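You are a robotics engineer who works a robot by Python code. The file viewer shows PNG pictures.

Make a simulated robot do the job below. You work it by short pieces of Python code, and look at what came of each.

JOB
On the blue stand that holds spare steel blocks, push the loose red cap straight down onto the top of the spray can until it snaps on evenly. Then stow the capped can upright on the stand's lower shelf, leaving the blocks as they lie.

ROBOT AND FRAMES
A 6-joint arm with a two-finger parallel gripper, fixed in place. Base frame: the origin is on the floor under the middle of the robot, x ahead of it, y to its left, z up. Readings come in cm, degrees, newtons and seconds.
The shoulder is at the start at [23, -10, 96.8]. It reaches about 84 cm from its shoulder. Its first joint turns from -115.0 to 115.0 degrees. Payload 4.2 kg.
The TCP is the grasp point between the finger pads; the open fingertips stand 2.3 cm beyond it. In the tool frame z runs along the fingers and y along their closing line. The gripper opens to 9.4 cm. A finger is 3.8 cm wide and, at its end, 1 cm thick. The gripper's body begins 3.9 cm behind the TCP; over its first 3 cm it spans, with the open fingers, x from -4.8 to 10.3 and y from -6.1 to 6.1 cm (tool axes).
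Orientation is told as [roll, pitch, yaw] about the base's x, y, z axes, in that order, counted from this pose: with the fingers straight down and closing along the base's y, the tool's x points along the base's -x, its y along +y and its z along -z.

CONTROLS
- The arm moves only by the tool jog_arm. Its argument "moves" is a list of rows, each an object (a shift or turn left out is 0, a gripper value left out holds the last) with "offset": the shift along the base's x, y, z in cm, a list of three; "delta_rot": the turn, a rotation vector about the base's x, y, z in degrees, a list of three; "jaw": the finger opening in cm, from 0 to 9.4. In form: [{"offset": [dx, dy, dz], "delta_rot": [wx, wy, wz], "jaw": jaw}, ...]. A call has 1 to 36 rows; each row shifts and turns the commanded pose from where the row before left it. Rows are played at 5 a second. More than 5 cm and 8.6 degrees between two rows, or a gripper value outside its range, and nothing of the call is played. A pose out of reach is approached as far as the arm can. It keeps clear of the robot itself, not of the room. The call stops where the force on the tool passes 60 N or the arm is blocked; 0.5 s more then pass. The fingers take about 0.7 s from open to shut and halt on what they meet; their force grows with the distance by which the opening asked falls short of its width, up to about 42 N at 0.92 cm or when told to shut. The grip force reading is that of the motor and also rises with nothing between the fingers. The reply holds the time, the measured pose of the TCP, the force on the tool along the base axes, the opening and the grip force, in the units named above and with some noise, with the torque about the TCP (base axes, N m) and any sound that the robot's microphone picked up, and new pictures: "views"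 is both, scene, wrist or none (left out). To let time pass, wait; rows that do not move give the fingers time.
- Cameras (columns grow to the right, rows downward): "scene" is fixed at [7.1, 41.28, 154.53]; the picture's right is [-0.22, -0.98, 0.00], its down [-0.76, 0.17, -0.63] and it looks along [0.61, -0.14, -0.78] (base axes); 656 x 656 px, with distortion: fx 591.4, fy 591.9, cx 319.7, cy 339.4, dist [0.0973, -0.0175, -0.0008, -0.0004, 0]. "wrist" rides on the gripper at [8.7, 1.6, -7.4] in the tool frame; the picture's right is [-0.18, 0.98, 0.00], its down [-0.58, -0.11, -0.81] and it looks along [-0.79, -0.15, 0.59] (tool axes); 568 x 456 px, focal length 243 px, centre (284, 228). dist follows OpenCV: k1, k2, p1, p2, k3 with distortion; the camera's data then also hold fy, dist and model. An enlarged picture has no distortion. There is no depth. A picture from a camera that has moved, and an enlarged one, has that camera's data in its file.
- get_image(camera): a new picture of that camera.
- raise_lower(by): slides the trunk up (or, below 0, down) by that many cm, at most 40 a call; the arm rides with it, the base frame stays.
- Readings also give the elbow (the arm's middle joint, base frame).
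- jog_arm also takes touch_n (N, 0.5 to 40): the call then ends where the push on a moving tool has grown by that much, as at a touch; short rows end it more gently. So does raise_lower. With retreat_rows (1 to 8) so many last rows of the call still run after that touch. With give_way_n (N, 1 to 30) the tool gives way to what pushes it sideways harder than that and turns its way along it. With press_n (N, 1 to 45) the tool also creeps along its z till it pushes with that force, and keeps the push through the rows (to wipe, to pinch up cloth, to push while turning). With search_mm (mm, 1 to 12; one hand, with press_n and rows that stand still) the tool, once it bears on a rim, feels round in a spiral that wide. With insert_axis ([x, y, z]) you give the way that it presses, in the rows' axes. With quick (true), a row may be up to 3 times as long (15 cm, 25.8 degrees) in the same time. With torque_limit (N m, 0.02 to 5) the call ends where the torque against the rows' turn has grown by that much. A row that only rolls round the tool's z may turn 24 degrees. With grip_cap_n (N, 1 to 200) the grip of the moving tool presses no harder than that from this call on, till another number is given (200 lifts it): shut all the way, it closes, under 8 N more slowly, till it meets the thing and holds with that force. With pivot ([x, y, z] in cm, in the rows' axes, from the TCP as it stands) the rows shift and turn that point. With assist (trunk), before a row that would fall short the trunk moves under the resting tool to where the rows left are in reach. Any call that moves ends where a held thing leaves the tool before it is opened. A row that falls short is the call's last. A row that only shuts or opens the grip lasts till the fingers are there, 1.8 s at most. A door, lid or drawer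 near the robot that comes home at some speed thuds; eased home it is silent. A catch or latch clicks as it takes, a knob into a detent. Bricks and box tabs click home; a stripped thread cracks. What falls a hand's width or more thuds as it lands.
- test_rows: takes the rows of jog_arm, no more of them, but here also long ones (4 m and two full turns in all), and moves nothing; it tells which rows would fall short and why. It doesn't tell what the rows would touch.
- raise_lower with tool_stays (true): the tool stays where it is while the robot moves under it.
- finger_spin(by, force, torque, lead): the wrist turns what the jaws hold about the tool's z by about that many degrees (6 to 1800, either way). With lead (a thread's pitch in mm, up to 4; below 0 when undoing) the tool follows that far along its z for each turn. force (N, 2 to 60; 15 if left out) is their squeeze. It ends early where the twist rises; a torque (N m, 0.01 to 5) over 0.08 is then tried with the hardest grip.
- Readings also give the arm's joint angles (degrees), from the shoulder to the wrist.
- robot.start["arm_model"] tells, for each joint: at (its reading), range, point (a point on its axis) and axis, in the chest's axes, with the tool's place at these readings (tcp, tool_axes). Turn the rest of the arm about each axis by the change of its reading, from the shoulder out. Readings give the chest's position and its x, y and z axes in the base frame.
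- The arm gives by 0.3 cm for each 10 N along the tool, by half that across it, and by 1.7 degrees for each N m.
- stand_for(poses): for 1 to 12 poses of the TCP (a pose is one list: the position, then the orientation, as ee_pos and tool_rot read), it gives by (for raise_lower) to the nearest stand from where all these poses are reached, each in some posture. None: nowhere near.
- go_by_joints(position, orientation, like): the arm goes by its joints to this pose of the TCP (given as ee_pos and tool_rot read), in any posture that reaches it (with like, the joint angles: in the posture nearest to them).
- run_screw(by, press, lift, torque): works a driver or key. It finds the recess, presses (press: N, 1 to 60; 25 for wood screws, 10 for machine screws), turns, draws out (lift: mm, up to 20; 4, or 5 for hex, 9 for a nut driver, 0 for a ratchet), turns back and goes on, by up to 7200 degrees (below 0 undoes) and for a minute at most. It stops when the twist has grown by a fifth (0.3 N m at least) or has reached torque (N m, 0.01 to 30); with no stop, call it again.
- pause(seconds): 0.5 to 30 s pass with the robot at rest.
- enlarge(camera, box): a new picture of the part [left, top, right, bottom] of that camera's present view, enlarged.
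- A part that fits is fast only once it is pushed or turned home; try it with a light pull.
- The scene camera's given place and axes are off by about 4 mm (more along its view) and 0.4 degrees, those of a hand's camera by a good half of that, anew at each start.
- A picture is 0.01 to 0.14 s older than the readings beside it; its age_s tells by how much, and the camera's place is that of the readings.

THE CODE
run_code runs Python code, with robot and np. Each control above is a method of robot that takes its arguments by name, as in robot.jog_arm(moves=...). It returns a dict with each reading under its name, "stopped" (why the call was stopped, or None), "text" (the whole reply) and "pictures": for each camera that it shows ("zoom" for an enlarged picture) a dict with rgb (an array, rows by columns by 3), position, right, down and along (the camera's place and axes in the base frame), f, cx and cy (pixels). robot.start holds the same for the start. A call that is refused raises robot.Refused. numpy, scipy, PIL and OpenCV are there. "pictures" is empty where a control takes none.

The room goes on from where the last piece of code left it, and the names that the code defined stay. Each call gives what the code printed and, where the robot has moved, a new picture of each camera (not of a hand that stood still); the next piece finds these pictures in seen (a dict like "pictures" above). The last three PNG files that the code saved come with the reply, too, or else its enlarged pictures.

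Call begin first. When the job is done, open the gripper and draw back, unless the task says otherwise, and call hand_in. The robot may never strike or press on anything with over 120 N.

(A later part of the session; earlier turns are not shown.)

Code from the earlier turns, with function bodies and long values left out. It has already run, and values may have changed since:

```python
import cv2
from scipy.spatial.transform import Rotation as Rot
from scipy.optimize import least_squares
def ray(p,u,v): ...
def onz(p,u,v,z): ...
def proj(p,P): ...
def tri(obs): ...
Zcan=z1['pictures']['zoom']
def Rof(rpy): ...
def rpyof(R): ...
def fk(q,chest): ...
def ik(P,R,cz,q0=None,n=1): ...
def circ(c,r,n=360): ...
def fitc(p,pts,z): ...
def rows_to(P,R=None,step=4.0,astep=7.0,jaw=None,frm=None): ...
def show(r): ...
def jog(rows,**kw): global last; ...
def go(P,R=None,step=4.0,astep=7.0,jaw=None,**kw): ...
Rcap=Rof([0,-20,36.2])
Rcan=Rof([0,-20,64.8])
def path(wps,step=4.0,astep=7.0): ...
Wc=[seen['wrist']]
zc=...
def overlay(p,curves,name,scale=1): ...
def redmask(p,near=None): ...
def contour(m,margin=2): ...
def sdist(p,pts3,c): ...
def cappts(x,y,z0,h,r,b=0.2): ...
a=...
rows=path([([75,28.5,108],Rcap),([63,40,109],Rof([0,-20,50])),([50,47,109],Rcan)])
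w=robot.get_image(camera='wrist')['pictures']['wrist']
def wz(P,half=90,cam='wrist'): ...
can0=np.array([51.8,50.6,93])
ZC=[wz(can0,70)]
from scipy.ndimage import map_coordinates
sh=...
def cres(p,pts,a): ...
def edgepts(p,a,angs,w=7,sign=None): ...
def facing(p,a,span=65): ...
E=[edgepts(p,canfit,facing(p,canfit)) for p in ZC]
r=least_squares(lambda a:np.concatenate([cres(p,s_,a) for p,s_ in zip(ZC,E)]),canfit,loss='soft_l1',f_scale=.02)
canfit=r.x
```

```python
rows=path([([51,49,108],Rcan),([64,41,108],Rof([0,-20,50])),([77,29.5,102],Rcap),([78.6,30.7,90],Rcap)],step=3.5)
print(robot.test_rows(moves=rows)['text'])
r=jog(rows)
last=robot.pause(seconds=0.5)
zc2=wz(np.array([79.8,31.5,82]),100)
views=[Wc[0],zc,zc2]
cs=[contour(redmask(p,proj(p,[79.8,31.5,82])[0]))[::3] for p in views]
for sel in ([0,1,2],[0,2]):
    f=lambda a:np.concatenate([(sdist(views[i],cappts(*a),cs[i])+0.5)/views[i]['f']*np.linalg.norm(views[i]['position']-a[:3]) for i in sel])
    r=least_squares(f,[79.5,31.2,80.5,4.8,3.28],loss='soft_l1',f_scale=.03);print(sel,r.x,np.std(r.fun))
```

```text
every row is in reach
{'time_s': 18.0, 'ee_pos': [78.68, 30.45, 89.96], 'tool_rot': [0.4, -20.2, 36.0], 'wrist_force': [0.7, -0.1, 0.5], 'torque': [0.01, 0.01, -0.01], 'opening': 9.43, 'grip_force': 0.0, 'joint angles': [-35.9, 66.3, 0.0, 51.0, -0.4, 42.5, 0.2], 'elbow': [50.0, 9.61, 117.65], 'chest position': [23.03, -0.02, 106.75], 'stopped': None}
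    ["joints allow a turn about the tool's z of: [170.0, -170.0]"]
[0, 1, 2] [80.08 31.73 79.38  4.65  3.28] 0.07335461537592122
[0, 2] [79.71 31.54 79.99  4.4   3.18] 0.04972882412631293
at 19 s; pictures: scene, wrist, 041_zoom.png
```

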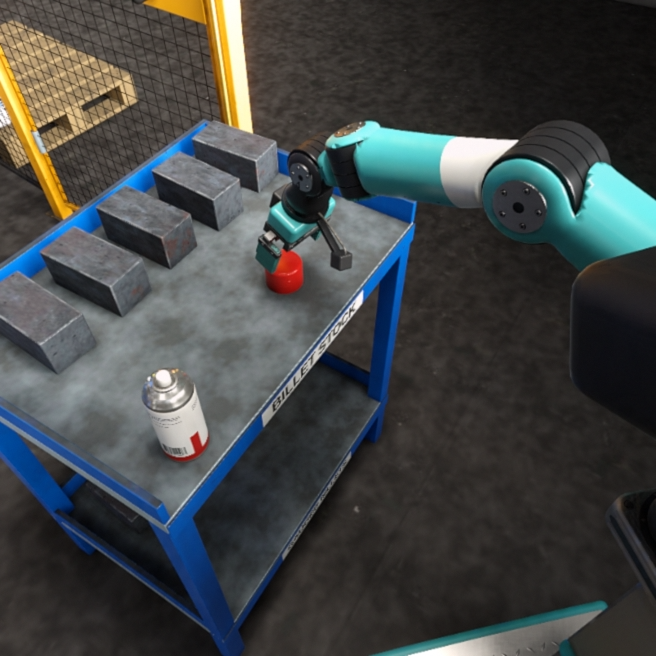

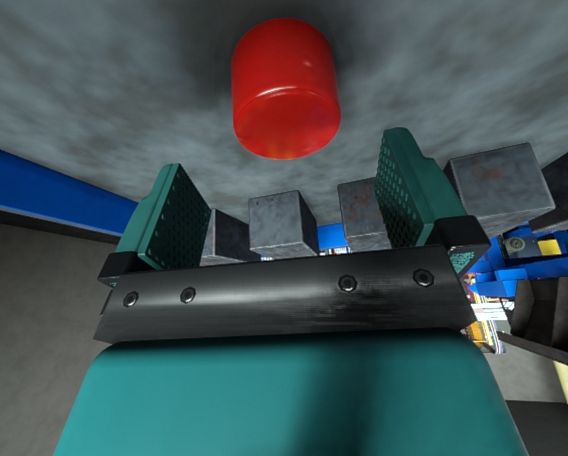

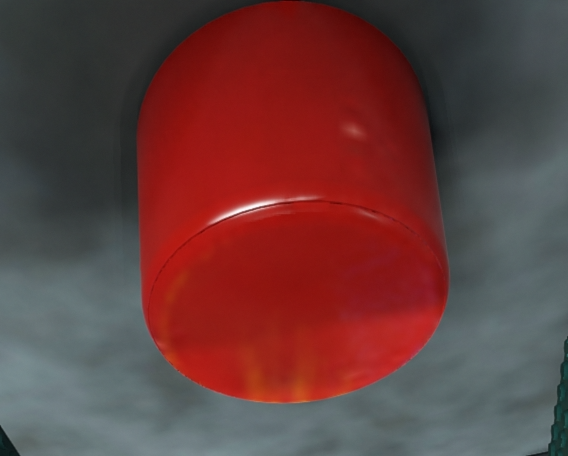

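```python
def settle(P,R,n=2,tol=0.06):
    global last
    for i in range(n):
        e=np.array(P)-np.array(last['ee_pos']);w=Rot.from_matrix(R@Rof(last['tool_rot']).T).as_rotvec(degrees=True)
        if np.linalg.norm(e)<tol and np.linalg.norm(w)<0.2: break
        last=robot.jog_arm(moves=[{'offset':e.tolist(),'delta_rot':w.tolist()},{},{}])
    show(last)
go([79.85,31.55,88],Rcap,step=1.5)
go([79.85,31.55,83.6],Rcap,step=1.0,touch_n=4)
settle([79.85,31.55,83.6],Rcap)
zc3=wz(np.array([79.8,31.5,82]),200)
zs=wz(np.array([79.8,31.5,84]),60,'scene')
```

```text
{'time_s': 19.3, 'ee_pos': [79.83, 31.69, 88.12], 'tool_rot': [0.0, -19.9, 36.0], 'wrist_force': [0.2, -1.0, 0.3], 'torque': [0.01, 0.02, 0.02], 'opening': 9.43, 'grip_force': 0.0, 'joint angles': [-36.3, 73.1, 0.0, 40.0, 0.3, 47.0, 0.0], 'elbow': [50.72, 10.66, 113.63], 'chest position': [23.02, -0.01, 106.75], 'stopped': None}
    ["joints allow a turn about the tool's z of: [170.0, -170.0]"]
{'time_s': 21.6, 'ee_pos': [79.94, 31.57, 83.47], 'tool_rot': [0.0, -19.9, 36.0], 'wrist_force': [0.0, -0.7, 0.0], 'torque': [-0.02, 0.03, 0.01], 'opening': 9.43, 'grip_force': 0.1, 'joint angles': [-36.2, 78.1, 0.0, 37.8, 0.2, 44.1, 0.0], 'elbow': [51.28, 10.58, 110.24], 'chest position': [23.04, -0.01, 106.74], 'stopped': None}
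    ["joints allow a turn about the tool's z of: [170.0, -170.0]"]
{'time_s': 23.0, 'ee_pos': [79.77, 31.87, 83.57], 'tool_rot': [0.0, -19.9, 36.1], 'wrist_force': [-1.0, -0.3, 0.1], 'torque': [0.0, -0.01, -0.01], 'opening': 9.43, 'grip_force': 0.0, 'joint angles': [-36.4, 78.1, 0.0, 37.7, 0.2, 44.2, 0.1], 'elbow': [51.42, 10.82, 110.59], 'chest position': [23.04, -0.01, 106.74], 'stopped': None}
    ['mean force: [-0.18, -0.2, -0.28]', "joints allow a turn about the tool's z of: [170.0, -170.0]"]
at 23 s; pictures: scene, wrist, 048_zoom.png, 050_zoom.png
```

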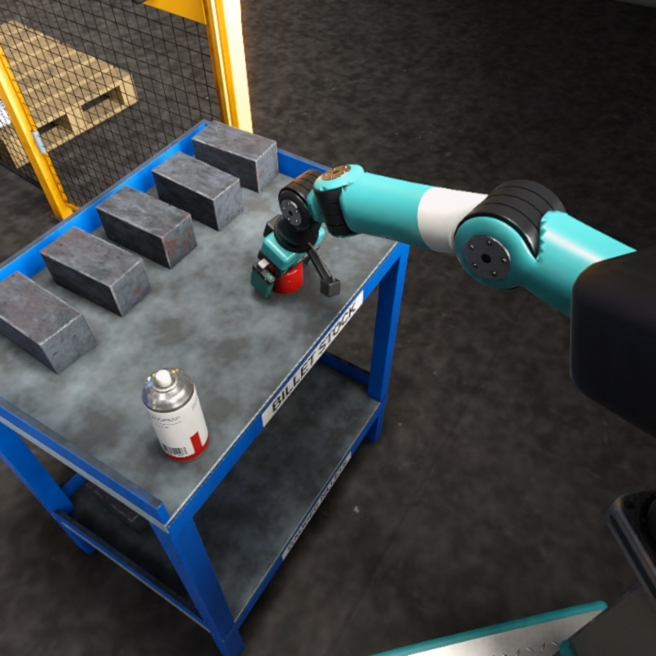

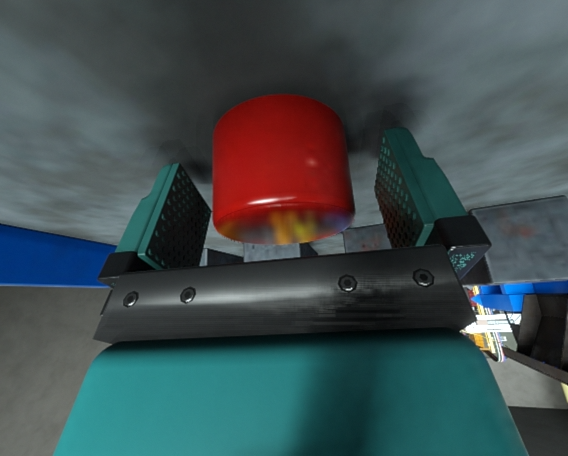

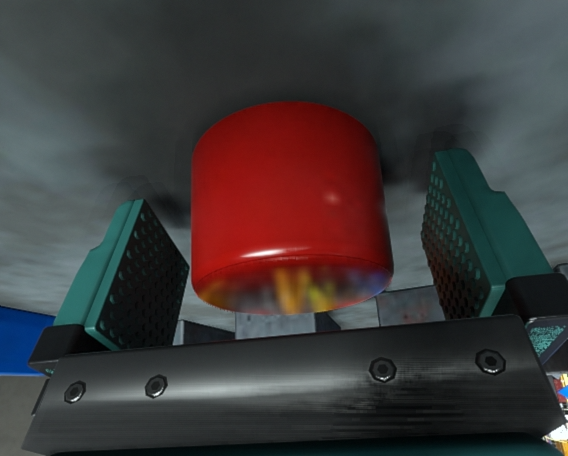

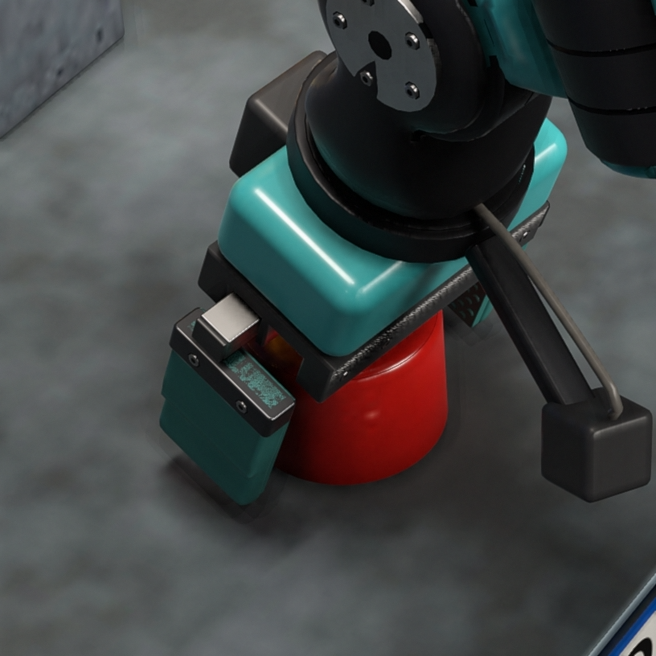

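```python
def fitcap_view(p,x0,fixr=None):
    c=contour(redmask(p,proj(p,np.array(x0[:3])+[0,0,2])[0]))[::2]
    return c
c3=contour(redmask(zc3,proj(zc3,[79.8,31.5,82])[0]));c3=c3[c3[:,1]<270][::2]
views=[Wc[0],zc,zc2,zc3];cs=cs[:3]+[c3]
for sel in ([0,1,2,3],[0,2,3],[2,3]):
    f=lambda a:np.concatenate([(sdist(views[i],cappts(*a),cs[i])+0.5)/views[i]['f']*np.linalg.norm(views[i]['position']-a[:3]) for i in sel])
    r=least_squares(f,[79.5,31.2,80.5,4.8,3.28],loss='soft_l1',f_scale=.03);print(sel,r.x,np.std(r.fun))
ty=Rcap[:,1]
r=jog([{'offset':(-0.2*ty).tolist()},{'jaw':7.6},{},{}])
```

```text
[0, 1, 2, 3] [79.93 31.66 79.65  4.52  3.24] 0.06942029263447615
[0, 2, 3] [79.9  31.66 79.68  4.53  3.23] 0.05487704527030032
[2, 3] [80.   31.72 79.58  4.54  3.26] 0.03980110218166395
{'time_s': 24.1, 'ee_pos': [79.97, 31.67, 83.61], 'tool_rot': [0.0, -19.9, 36.1], 'wrist_force': [-0.2, 0.5, -0.4], 'torque': [0.02, 0.03, -0.03], 'opening': 7.58, 'grip_force': 0.0, 'joint angles': [-36.2, 78.1, 0.0, 37.8, 0.1, 44.2, 0.0], 'elbow': [51.33, 10.78, 110.58], 'chest position': [23.04, -0.01, 106.74], 'stopped': None}
    ['mean force: [-0.04, 0.06, -0.05]', "joints allow a turn about the tool's z of: [170.0, -170.0]"]
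at 24 s; pictures: scene, wrist
```

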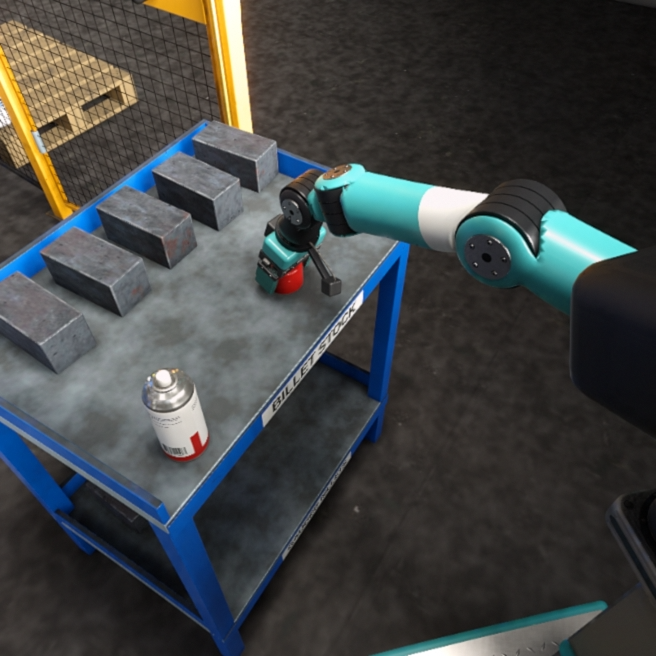

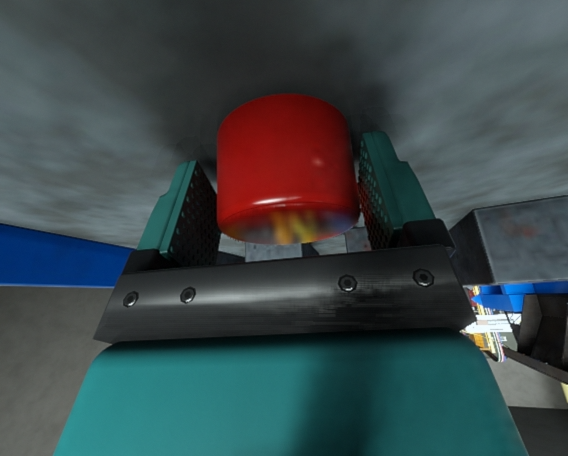

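```python
r=jog([{'offset':[0,0,-0.2]},{'offset':[0,0,-0.2]},{},{}],touch_n=3)
r=jog([{'jaw':0},{},{},{}],grip_cap_n=6)
r=jog([{'jaw':0},{},{},{}],grip_cap_n=30)
Pg=np.array(last['ee_pos']);Rg=Rof(last['tool_rot'])
zg=wz(np.array([79.9,31.6,82]),120)
zgs=wz(np.array([79.8,31.5,83]),55,'scene')
```

```text
{'time_s': 25.1, 'ee_pos': [79.9, 31.5, 83.13], 'tool_rot': [0.0, -19.9, 36.1], 'wrist_force': [0.1, -0.7, -0.7], 'torque': [-0.01, -0.01, 0.0], 'opening': 7.58, 'grip_force': 0.0, 'joint angles': [-36.2, 78.6, 0.0, 37.4, 0.1, 44.1, 0.0], 'elbow': [51.38, 10.95, 109.92], 'chest position': [23.04, -0.01, 106.74], 'stopped': None}
    ['mean force: [0.02, -0.08, 0.12]', "joints allow a turn about the tool's z of: [170.0, -170.0]"]
{'time_s': 26.9, 'ee_pos': [79.92, 31.51, 83.12], 'tool_rot': [0.0, -19.9, 36.1], 'wrist_force': [-0.2, -0.4, 0.6], 'torque': [-0.02, -0.04, 0.01], 'opening': 6.5, 'grip_force': 8.3, 'joint angles': [-36.2, 78.7, 0.0, 37.3, 0.2, 44.1, 0.0], 'elbow': [51.11, 10.72, 110.23], 'chest position': [23.04, -0.01, 106.74], 'stopped': None}
    ['mean force: [-0.24, -0.02, 0.08]', "joints allow a turn about the tool's z of: [170.0, -170.0]"]
{'time_s': 27.8, 'ee_pos': [79.92, 31.51, 83.12], 'tool_rot': [0.0, -19.9, 36.1], 'wrist_force': [-0.3, 0.3, 0.8], 'torque': [0.02, -0.03, -0.02], 'opening': 6.48, 'grip_force': 27.3, 'joint angles': [-36.2, 78.7, 0.0, 37.3, 0.2, 44.1, 0.0], 'elbow': [51.11, 10.72, 110.23], 'chest position': [23.04, -0.01, 106.74], 'stopped': None}
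    ['mean force: [0.09, -0.04, 0.24]', "joints allow a turn about the tool's z of: [170.0, -170.0]"]
at 28 s; pictures: scene, wrist, 058_zoom.png, 060_zoom.png
```

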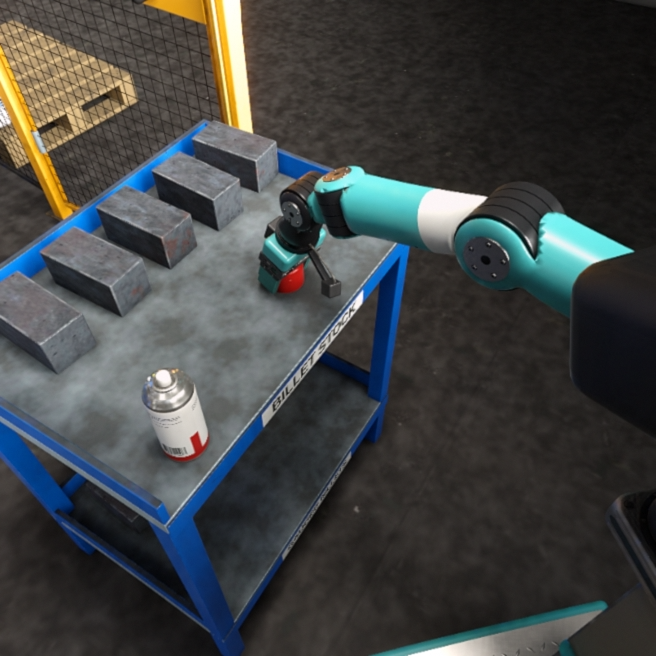

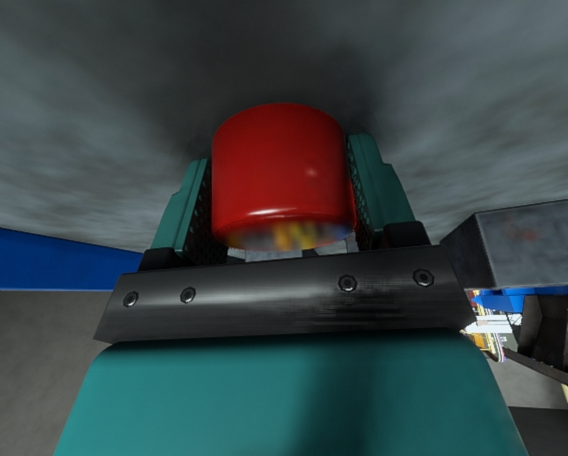

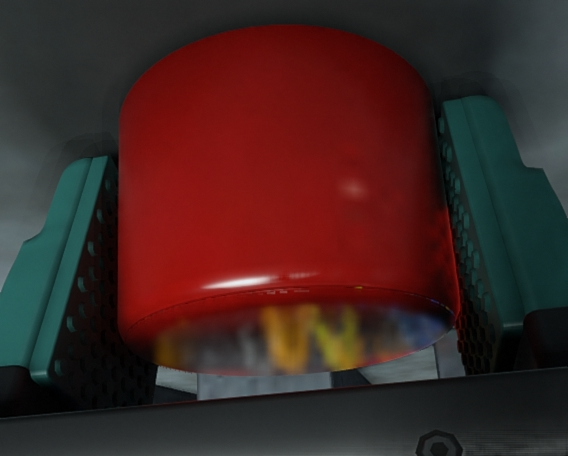

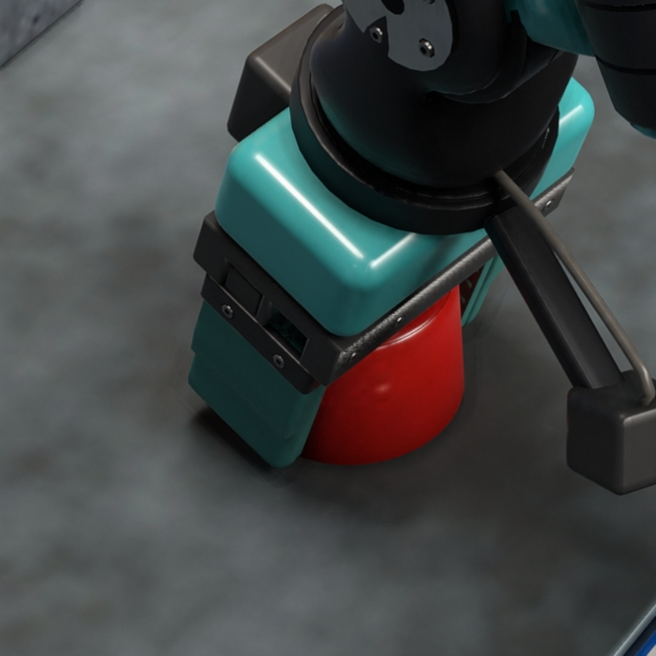

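```python
r=go(Pg+[0,0,4],None,step=1.5)
rows=path([([77,29.5,104],Rcap),([64,41,107],Rof([0,-20,50])),([51.6,50.4,106],Rcan)],step=3.0)
print(robot.test_rows(moves=rows)['text'])
r=jog(rows)
last=robot.pause(seconds=0.5);show(last)
A1=robot.enlarge(camera='wrist',box=[124,0,444,257])['pictures']['zoom']
A1s=wz(np.array([51.6,50.4,97]),65,'scene')
```

```text
{'time_s': 28.8, 'ee_pos': [79.92, 31.49, 87.21], 'tool_rot': [0.0, -19.9, 36.1], 'wrist_force': [0.2, 0.7, -0.5], 'torque': [0.04, 0.02, 0.02], 'opening': 6.48, 'grip_force': 27.7, 'joint angles': [-36.1, 73.8, 0.0, 39.9, 0.1, 46.3, -0.1], 'elbow': [50.97, 10.42, 113.19], 'chest position': [23.04, -0.01, 106.74], 'stopped': None}
    ["joints allow a turn about the tool's z of: [170.0, -170.0]"]
every row is in reach
{'time_s': 32.8, 'ee_pos': [51.7, 50.54, 105.97], 'tool_rot': [0.0, -20.4, 64.6], 'wrist_force': [0.2, -0.4, 0.4], 'torque': [0.0, 0.01, -0.01], 'opening': 6.43, 'grip_force': 27.3, 'joint angles': [-64.6, 51.7, 0.0, 50.6, -0.3, 57.3, 0.2], 'elbow': [35.99, 16.82, 125.75], 'chest position': [23.04, -0.01, 106.74], 'stopped': None}
    ["joints allow a turn about the tool's z of: [170.0, -170.0]"]
{'time_s': 33.3, 'ee_pos': [51.72, 50.57, 105.98], 'tool_rot': [0.1, -20.4, 64.6], 'wrist_force': [-0.2, -0.2, -0.4], 'torque': [-0.01, -0.01, 0.01], 'opening': 6.43, 'grip_force': 27.3, 'joint angles': [-64.6, 51.8, 0.0, 50.4, -0.3, 57.4, 0.3], 'elbow': [35.72, 16.85, 125.36], 'chest position': [23.03, -0.01, 106.74], 'stopped': None}
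    ['mean force: [-0.36, 0.27, -0.29]']
at 33 s; pictures: scene, wrist, 066_zoom.png, 068_zoom.png
```

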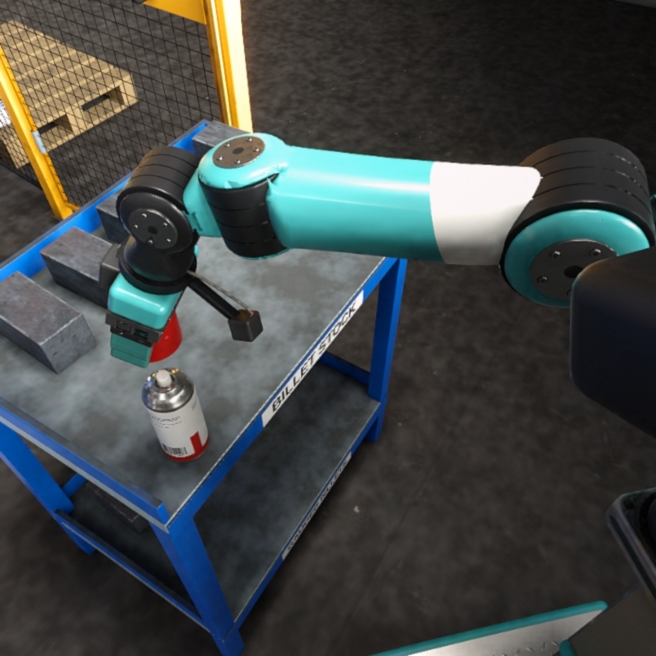

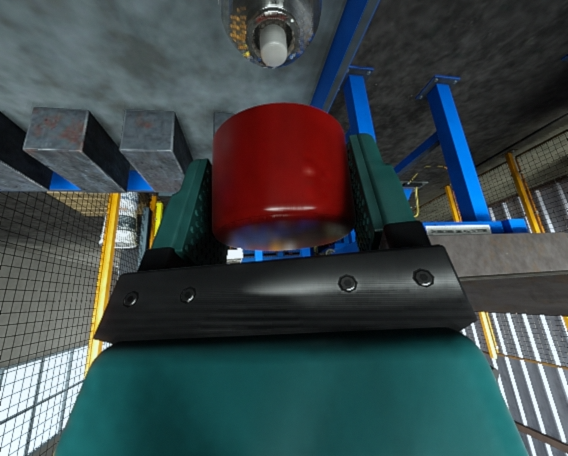

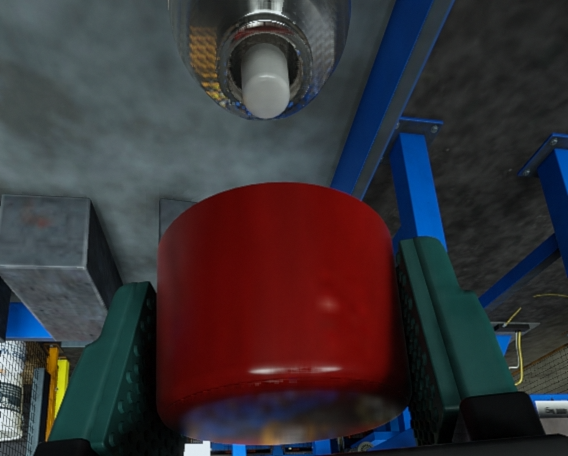

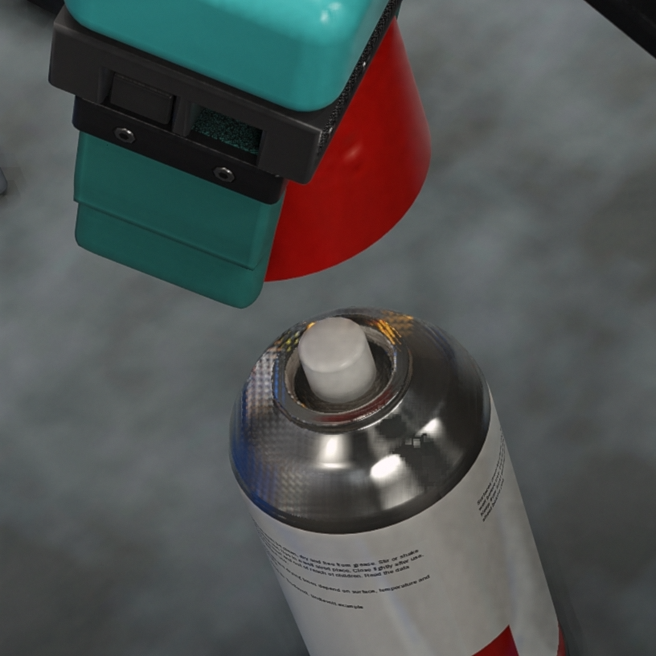

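```python
Rcan2=Rof([0,-19.9,64.8])
r=go([51.68,50.48,100.8],Rcan2,step=1.0,touch_n=3)
last=robot.pause(seconds=0.5);show(last)
A2=robot.enlarge(camera='wrist',box=[164,0,404,193])['pictures']['zoom']
A2s=wz(np.array([51.6,50.4,94]),55,'scene')
```

```text
{'time_s': 35.7, 'ee_pos': [51.64, 50.47, 100.76], 'tool_rot': [0.1, -19.9, 64.5], 'wrist_force': [0.7, 0.0, 0.0], 'torque': [0.0, 0.0, 0.02], 'opening': 6.43, 'grip_force': 27.1, 'joint angles': [-64.7, 53.7, 0.0, 56.1, -0.1, 50.2, 0.1], 'elbow': [36.04, 17.35, 124.59], 'chest position': [23.04, 0.0, 106.74], 'stopped': None}
    ["joints allow a turn about the tool's z of: [170.0, -170.0]"]
{'time_s': 36.2, 'ee_pos': [51.63, 50.47, 100.8], 'tool_rot': [0.1, -19.9, 64.5], 'wrist_force': [-0.2, -0.2, 0.2], 'torque': [-0.04, 0.0, -0.02], 'opening': 6.43, 'grip_force': 27.2, 'joint angles': [-64.7, 53.7, 0.0, 56.1, 0.0, 50.3, 0.1], 'elbow': [36.04, 17.35, 124.59], 'chest position': [23.04, -0.01, 106.74], 'stopped': None}
    ['mean force: [0.26, -0.06, -0.14]']
at 36 s; pictures: scene, wrist, 072_zoom.png, 074_zoom.png
```

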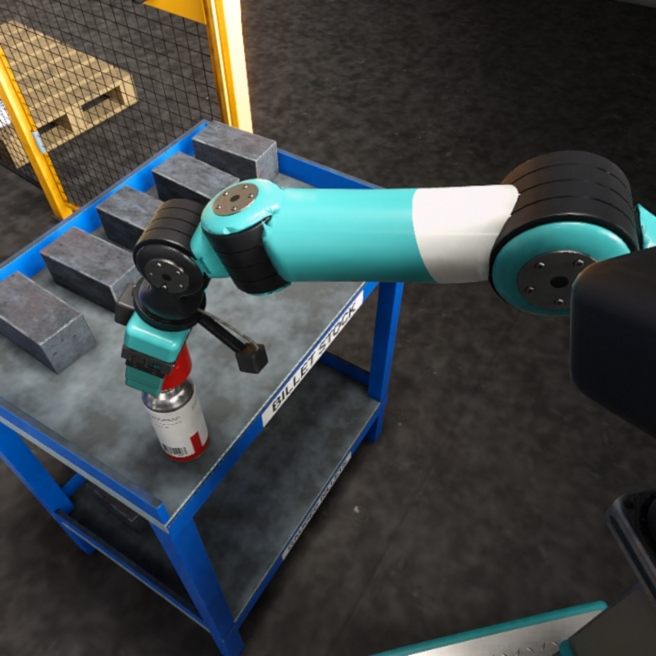

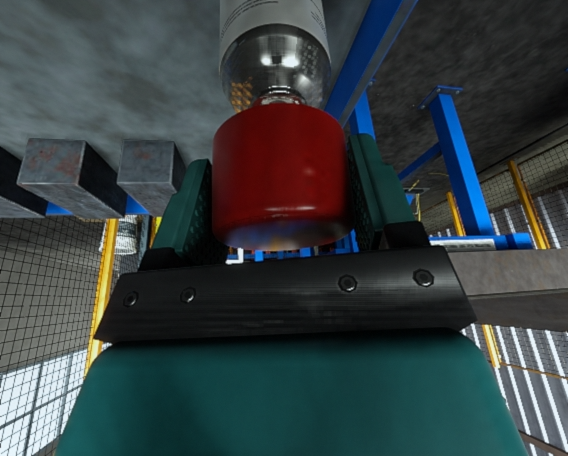

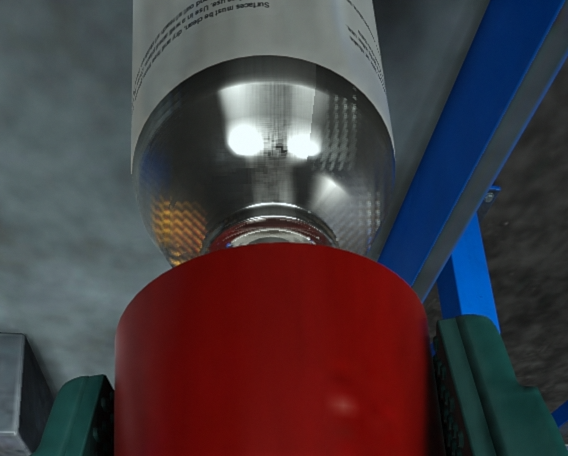

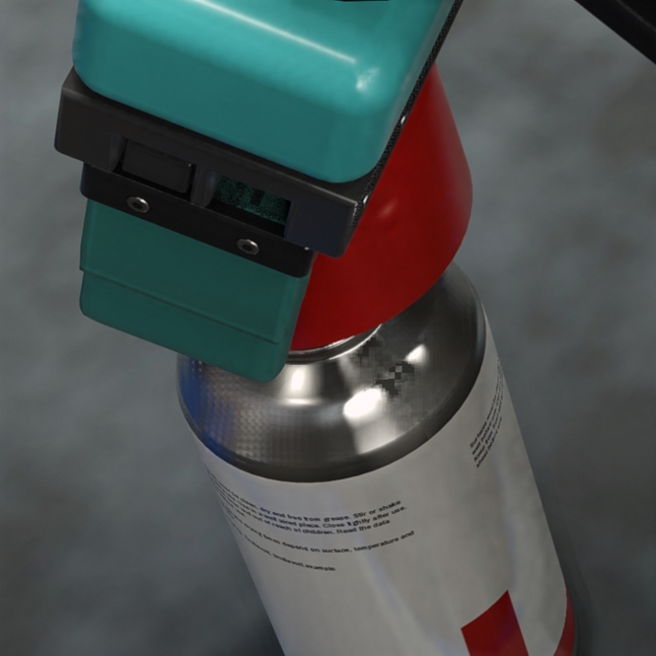

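```python
def redness(p):
    im=cv2.GaussianBlur(p['rgb'].astype(np.float32),(0,0),0.8)
    return im[...,0]-0.5*(im[...,1]+im[...,2])
def scan(g,uv,n,w=8,thr=0.5):
    s_=np.arange(-w,w+.01,.25);q=uv+s_[:,None]*n
    if q.min()<1 or q[:,0].max()>g.shape[1]-2 or q[:,1].max()>g.shape[0]-2: return None
    v=np.gradient(map_coordinates(g,[q[:,1],q[:,0]],order=3 if False else 1));v=np.convolve(v,np.ones(5)/5,'same');k=np.argmax(v)
    return q[k] if v[k]>thr else None
def arcpts(p,g,a,angs,w=8):
    out=[]
    for t in angs:
        e=np.array([np.cos(t),np.sin(t),0]);tt=np.array([-e[1],e[0],0])
        P=a[:3]+a[3]*e;uv=proj(p,P)[0];d=proj(p,P+.01*tt)[0]-uv;d/=np.linalg.norm(d);n=np.array([d[1],-d[0]])
        if n@(proj(p,P-[0,0,.05])[0]-uv)<0:n=-n
        q=scan(g,uv,n,w)
        if q is not None: out.append(q)
    return np.array(out)
def fit3(p,g,a,t0,t1,w=10):
    a=np.array(a,float)
    for ww in (w,5):
        d=p['position'][:2]-a[:2];angs=np.arctan2(d[1],d[0])+np.radians(np.linspace(t0,t1,80))
        e=arcpts(p,g,a,angs,ww)
        r=least_squares(lambda b:cres(p,e,np.r_[b,a[3]]),a[:3],loss='soft_l1',f_scale=.01);a[:3]=r.x
    return a,e,np.median(np.abs(r.fun))
def gray(p): return cv2.GaussianBlur(p['rgb'].astype(np.float32).mean(2),(0,0),0.8)
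print(fitc(A2,[(118,325),(150,282),(200,256),(275,243),(350,254),(400,280),(424,312)],97.3))
print(fitc(A2s,[(292,349),(340,341),(400,311),(445,266),(468,220),(472,190)],97.6))
capw,e1,m=fit3(A2,-redness(A2),[51.63,50.5,97.3,3.25],-65,65,16);print('cap wrist',capw,m,len(e1))
canw,e2,m=fit3(A2,gray(A2),[51.65,50.65,92.45,3.25],-68,68,14);print('can wrist',canw,m,len(e2))
caps,e3,m=fit3(A2s,-redness(A2s),[51.8,50.4,97.7,3.25],2,85,20);print('cap scene',caps,m,len(e3))
cans,e4,m=fit3(A2s,gray(A2s),[51.75,50.45,93.1,3.25],-70,80,14);print('can scene',cans,m,len(e4))
overlay(A2,[circ(capw[:3],3.25,120),circ(canw[:3],3.25,120)],'o1.png');overlay(A2s,[circ(caps[:3],3.25,120),circ(cans[:3],3.25,120)],'o2.png')
```

```text
(array([51.8 , 50.64,  3.37]), np.float64(0.01754337616830748))
(array([51.94, 50.14,  3.36]), np.float64(0.02334555631827806))
cap wrist [51.53 50.28 97.6   3.25] 0.002435772402232139 80
can wrist [51.89 50.95 92.28  3.25] 0.0019341952526710227 80
cap scene [51.14 49.94 98.55  3.25] 0.002059539732634841 80
can scene [52.46 50.62 92.02  3.25] 0.0025140102364225037 80
at 36 s; pictures: o1.png, o2.png
```

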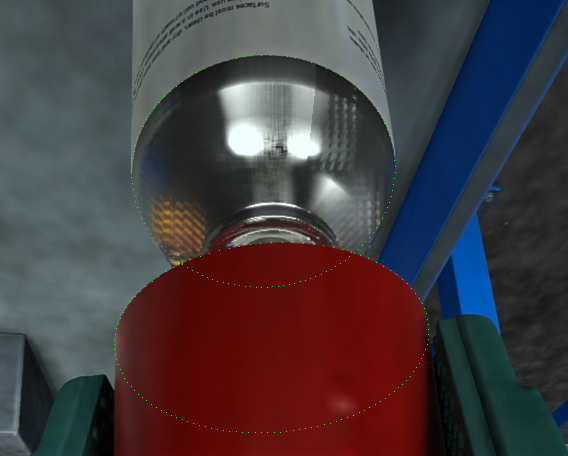

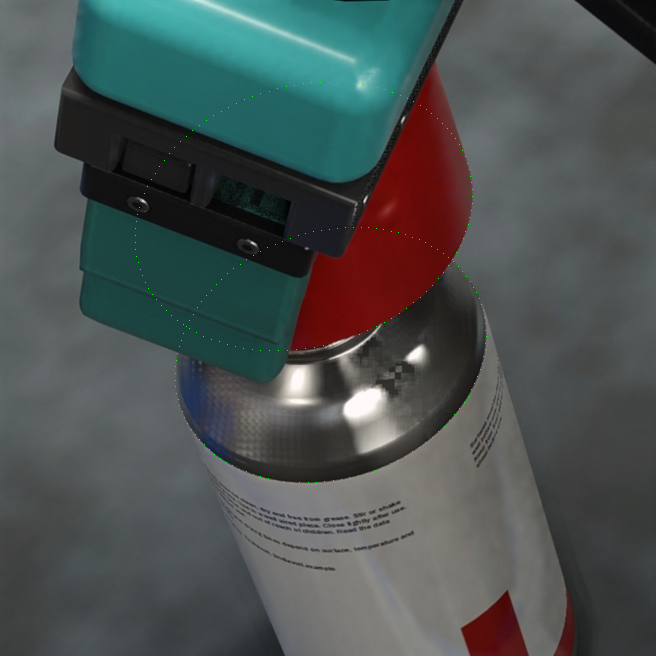

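```python
rad=np.array([np.cos(np.radians(64.8)),np.sin(np.radians(64.8)),0]);lat=np.array([-rad[1],rad[0],0])
r=jog([{'offset':(0.42*rad).tolist()},{},{'offset':[0,0,-0.8]},{'offset':[0,0,-0.8]},{'offset':[0,0,-0.6]},{},{}],touch_n=2.5)
last=robot.pause(seconds=0.5);show(last)
def measure(dz=None):
    A=robot.enlarge(camera='wrist',box=[174,20,394,197])['pictures']['zoom']
    As=wz(np.array([51.6,50.4,93.5]),55,'scene')
    d=np.array(last['ee_pos'])-[51.63,50.47,100.8]
    cw,e1,m1=fit3(A,-redness(A),np.r_[np.array([51.53,50.28,97.6])+d,3.25],-65,65,12)
    nw,e2,m2=fit3(A,gray(A),[51.89,50.95,92.28,3.25],-60,60,10)
    c_,e3,m3=fit3(As,-redness(As),np.r_[np.array([51.14,49.94,98.55])+d,3.25],2,85,12)
    n_,e4,m4=fit3(As,gray(As),[52.46,50.62,92.02,3.25],-40,70,8)
    print('wrist cap',cw,'can',nw,'rad',(nw-cw)[:3]@rad,'lat',(nw-cw)[:3]@lat,m1,m2)
    sl=np.array([-.2,.98,0]);print('scene cap',c_,'can',n_,'lat',(n_-c_)[:3]@sl,m3,m4)
    return A,As,(e1,e2,e3,e4)
A3,A3s,E3=measure()
```

```text
{'time_s': 38.2, 'ee_pos': [51.75, 50.77, 98.69], 'tool_rot': [0.1, -19.9, 64.5], 'wrist_force': [-0.6, -0.2, 0.2], 'torque': [0.05, 0.0, -0.01], 'opening': 6.43, 'grip_force': 27.1, 'joint angles': [-64.7, 56.0, 0.0, 55.7, 0.0, 48.4, 0.1], 'elbow': [36.4, 18.02, 123.51], 'chest position': [23.03, -0.01, 106.74], 'stopped': None}
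    ['mean force: [0.3, -0.14, -0.2]', "joints allow a turn about the tool's z of: [170.0, -170.0]"]
{'time_s': 38.8, 'ee_pos': [51.76, 50.76, 98.67], 'tool_rot': [0.1, -19.9, 64.5], 'wrist_force': [-0.1, 0.5, -0.7], 'torque': [0.0, 0.01, 0.01], 'opening': 6.43, 'grip_force': 26.9, 'joint angles': [-64.7, 56.0, 0.0, 55.7, -0.1, 48.4, 0.1], 'elbow': [36.4, 18.02, 123.51], 'chest position': [23.04, -0.01, 106.74], 'stopped': None}
    ['mean force: [0.08, -0.35, -0.11]']
wrist cap [51.75 50.65 95.47  3.25] can [51.89 50.91 92.42  3.25] rad 0.29981156253340274 lat -0.01355742798609527 0.0030246502787369955 0.0019695568276343334
scene cap [51.74 50.37 95.84  3.25] can [52.42 50.62 92.07  3.25] lat 0.10914814968449618 0.0025467000098455816 0.0029625767686438653
at 39 s; pictures: scene, wrist, 078_zoom.png, 080_zoom.png
```

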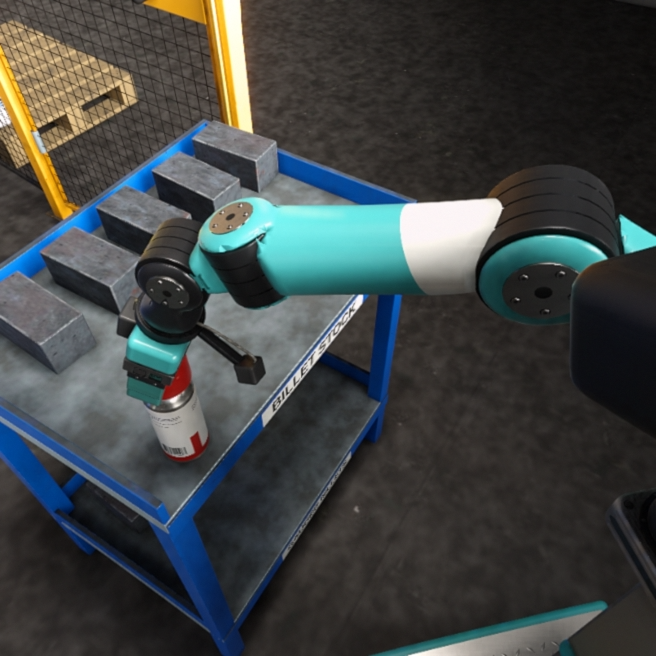

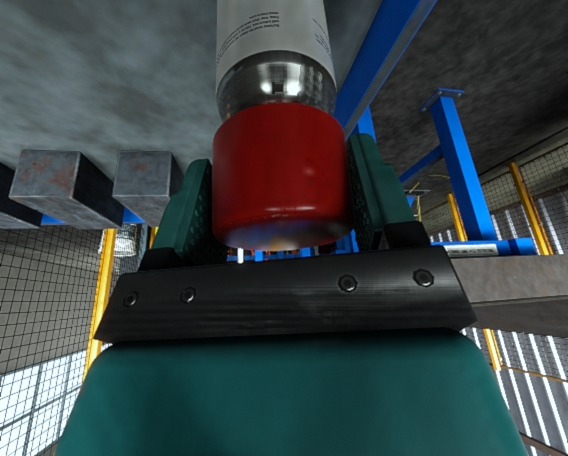

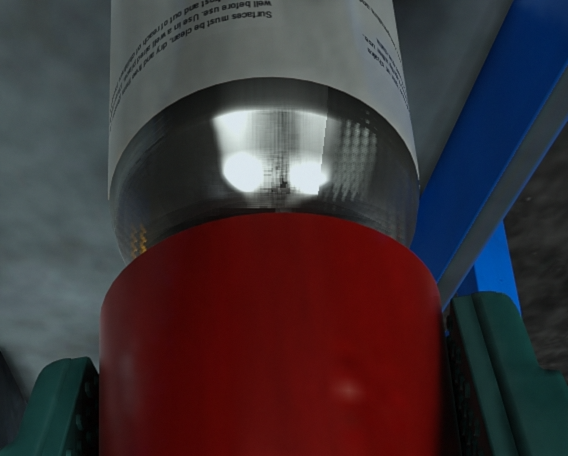

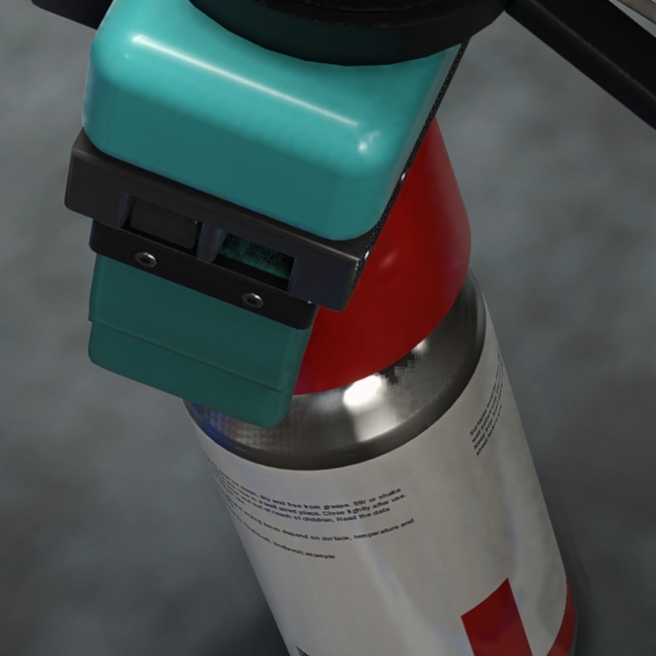

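```python
r=jog([{'offset':(0.12*rad).tolist()}]+[{'offset':[0,0,-0.2]}]*9+[{},{}],touch_n=2.5)
last=robot.pause(seconds=0.5);show(last)
A4,A4s,E4=measure()
```

```text
{'time_s': 41.3, 'ee_pos': [51.79, 50.87, 96.74], 'tool_rot': [0.1, -19.9, 64.5], 'wrist_force': [0.2, -0.7, 0.3], 'torque': [0.01, 0.02, 0.0], 'opening': 6.43, 'grip_force': 26.7, 'joint angles': [-64.7, 57.4, 0.0, 56.3, 0.0, 46.4, 0.1], 'elbow': [36.5, 18.38, 122.24], 'chest position': [23.04, 0.0, 106.74], 'stopped': None}
    ['mean force: [0.01, -0.56, -0.65]', "joints allow a turn about the tool's z of: [170.0, -170.0]"]
{'time_s': 41.8, 'ee_pos': [51.79, 50.86, 96.75], 'tool_rot': [0.1, -19.9, 64.5], 'wrist_force': [-0.2, 0.3, 0.0], 'torque': [-0.02, 0.04, 0.04], 'opening': 6.43, 'grip_force': 26.7, 'joint angles': [-64.7, 57.4, 0.0, 56.3, 0.0, 46.4, 0.1], 'elbow': [36.5, 18.38, 122.24], 'chest position': [23.04, -0.01, 106.74], 'stopped': None}
    ['mean force: [-0.13, -0.14, -0.43]']
wrist cap [51.63 50.76 93.61  3.25] can [51.82 50.95 92.41  3.25] rad 0.2498071888928259 lat -0.09187779060995829 0.005323290259846125 0.0004758219810703235
scene cap [51.83 50.5  93.81  3.25] can [52.31 50.6  92.23  3.25] lat 0.002683931652738918 0.0032469582793419605 0.0021105448516325342
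at 42 s; pictures: scene, wrist, 084_zoom.png, 086_zoom.png
```

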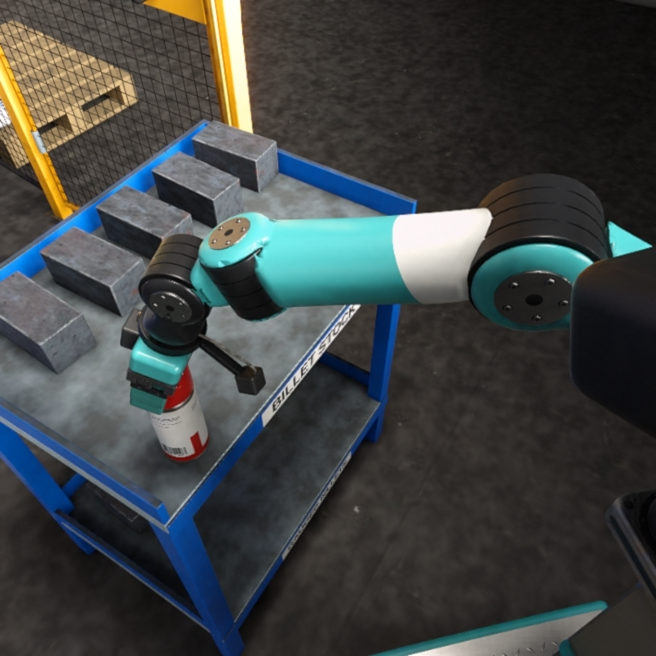

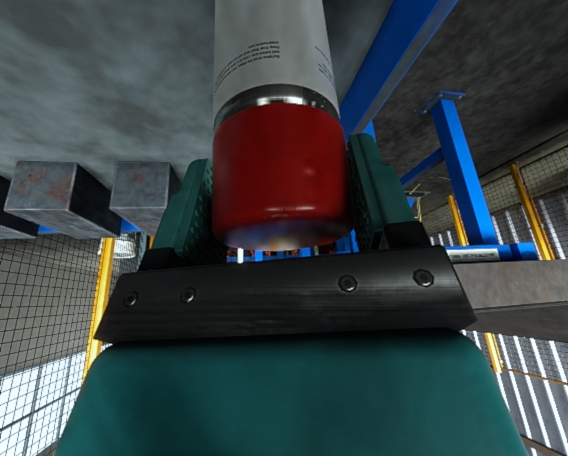

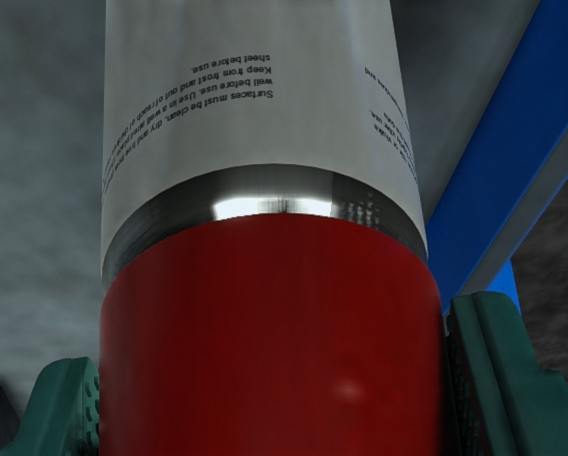

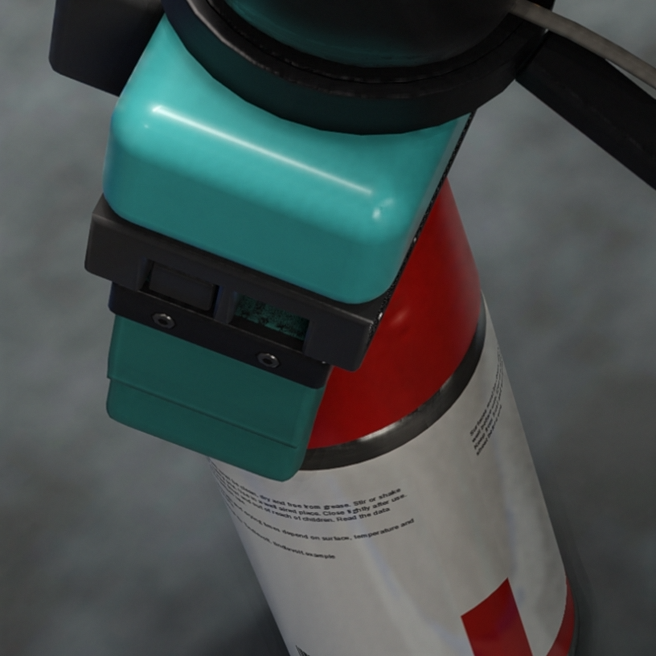

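```python
r=jog([{'offset':[0,0,-0.1]}]*16+[{},{}],touch_n=3)
last=robot.pause(seconds=0.5);show(last)
A5=robot.enlarge(camera='wrist',box=[174,20,394,197])['pictures']['zoom']
A5s=wz(np.array([51.6,50.4,93.5]),55,'scene')
```

```text
{'time_s': 44.2, 'ee_pos': [51.8, 50.84, 96.11], 'tool_rot': [0.1, -19.9, 64.5], 'wrist_force': [0.0, -0.5, 1.5], 'torque': [0.02, -0.05, 0.02], 'opening': 6.43, 'grip_force': 27.0, 'joint angles': [-64.7, 57.8, 0.0, 56.7, 0.0, 45.6, 0.1], 'elbow': [36.41, 18.59, 122.63], 'chest position': [23.03, -0.01, 106.74], 'stopped': "stopped in row 9: the force on the tool changed by as much as was asked; the commanded pose now lies on the row's line, as far along as the tool got"}
    ["joints allow a turn about the tool's z of: [170.0, -170.0]", "stopped in row 9: the force on the tool changed by as much as was asked; the commanded pose now lies on the row's line, as far along as the tool got"]
{'time_s': 44.7, 'ee_pos': [51.8, 50.84, 96.11], 'tool_rot': [0.0, -19.9, 64.5], 'wrist_force': [0.2, 0.5, 1.0], 'torque': [0.02, -0.04, 0.01], 'opening': 6.43, 'grip_force': 26.6, 'joint angles': [-64.7, 57.8, 0.0, 56.7, 0.0, 45.5, 0.1], 'elbow': [36.41, 18.59, 122.63], 'chest position': [23.03, -0.01, 106.74], 'stopped': None}
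    ['mean force: [0.08, -0.39, 0.8]']
at 45 s; pictures: scene, wrist, 090_zoom.png, 092_zoom.png
```

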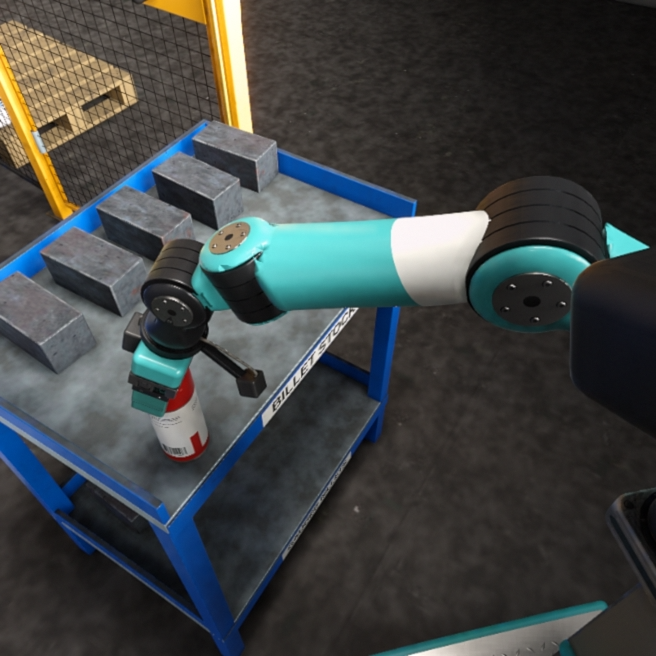

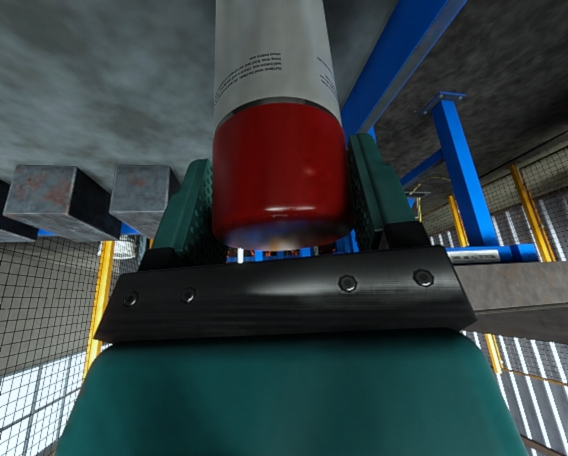

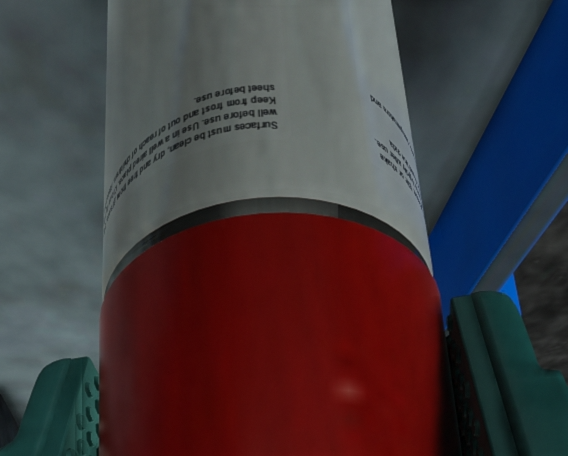

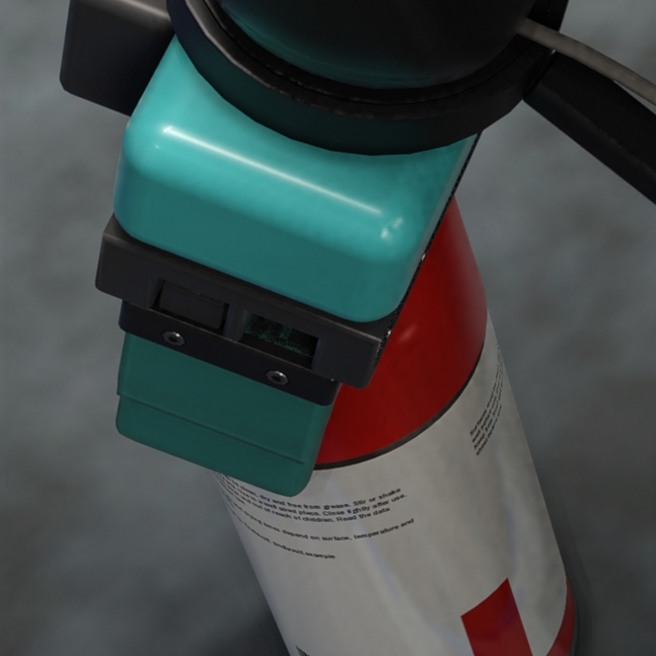

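```python
r=jog([{'jaw':0},{},{}],grip_cap_n=40)
def brief(r):
    ex=[l for l in r['text'].split('\n') if not any(l.startswith(k) for k in ['time_s','ee_pos','tool_rot','wrist_force','torque','opening','grip_force','joint','elbow','chest','trunk travel'])]
    print(r['ee_pos'],r['tool_rot'],r['wrist_force'],r['torque'],r['opening'],ex)
    return ex
for i in range(8):
    last=robot.jog_arm(moves=[{'offset':[0,0,-0.075]},{'offset':[0,0,-0.075]},{},{},{}]);ex=brief(last)
    if any(('sound' in l or 'click' in l or 'snap' in l) for l in ex) or last['wrist_force'][2]>28 or np.hypot(*last['wrist_force'][:2])>7: break
A6=robot.enlarge(camera='wrist',box=[174,20,394,197])['pictures']['zoom']
A6s=wz(np.array([51.6,50.4,93.5]),55,'scene')
```

```text
{'time_s': 45.3, 'ee_pos': [51.81, 50.84, 96.11], 'tool_rot': [0.0, -20.0, 65.1], 'wrist_force': [0.1, 0.3, 0.5], 'torque': [0.04, 0.01, 0.02], 'opening': 6.39, 'grip_force': 41.6, 'joint angles': [-64.6, 57.8, 0.0, 56.7, -0.3, 45.5, -0.3], 'elbow': [36.41, 18.59, 122.63], 'chest position': [23.03, -0.01, 106.74], 'stopped': None}
    ['mean force: [0.2, -0.03, 0.73]', "joints allow a turn about the tool's z of: [170.0, -170.0]"]
[51.8, 50.82, 96.09] [0.1, -20.2, 65.2] [1.0, 0.7, 4.2] [0.05, -0.02, -0.02] 6.39 ['mean force: [0.26, 1.49, 3.81]']
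[51.81, 50.83, 96.09] [0.0, -20.2, 65.1] [-0.2, -1.5, 6.0] [0.01, -0.02, -0.05] 6.39 ['mean force: [0.57, -0.81, 5.95]']
[51.81, 50.83, 96.09] [0.0, -20.2, 65.1] [-1.7, -1.1, 8.9] [-0.05, -0.04, -0.02] 6.39 ['mean force: [-0.67, -1.43, 9.62]']
[51.81, 50.84, 96.09] [0.0, -20.2, 65.1] [0.1, -1.2, 10.5] [-0.05, 0.03, 0.02] 6.39 ['mean force: [-0.82, -1.29, 11.2]']
[51.81, 50.84, 96.09] [0.0, -20.2, 65.1] [0.7, -2.2, 14.3] [-0.14, 0.05, -0.01] 6.39 ['mean force: [-0.99, -1.36, 14.1]', 'heard: snap']
at 51 s; pictures: scene, wrist, 100_zoom.png, 102_zoom.png
```

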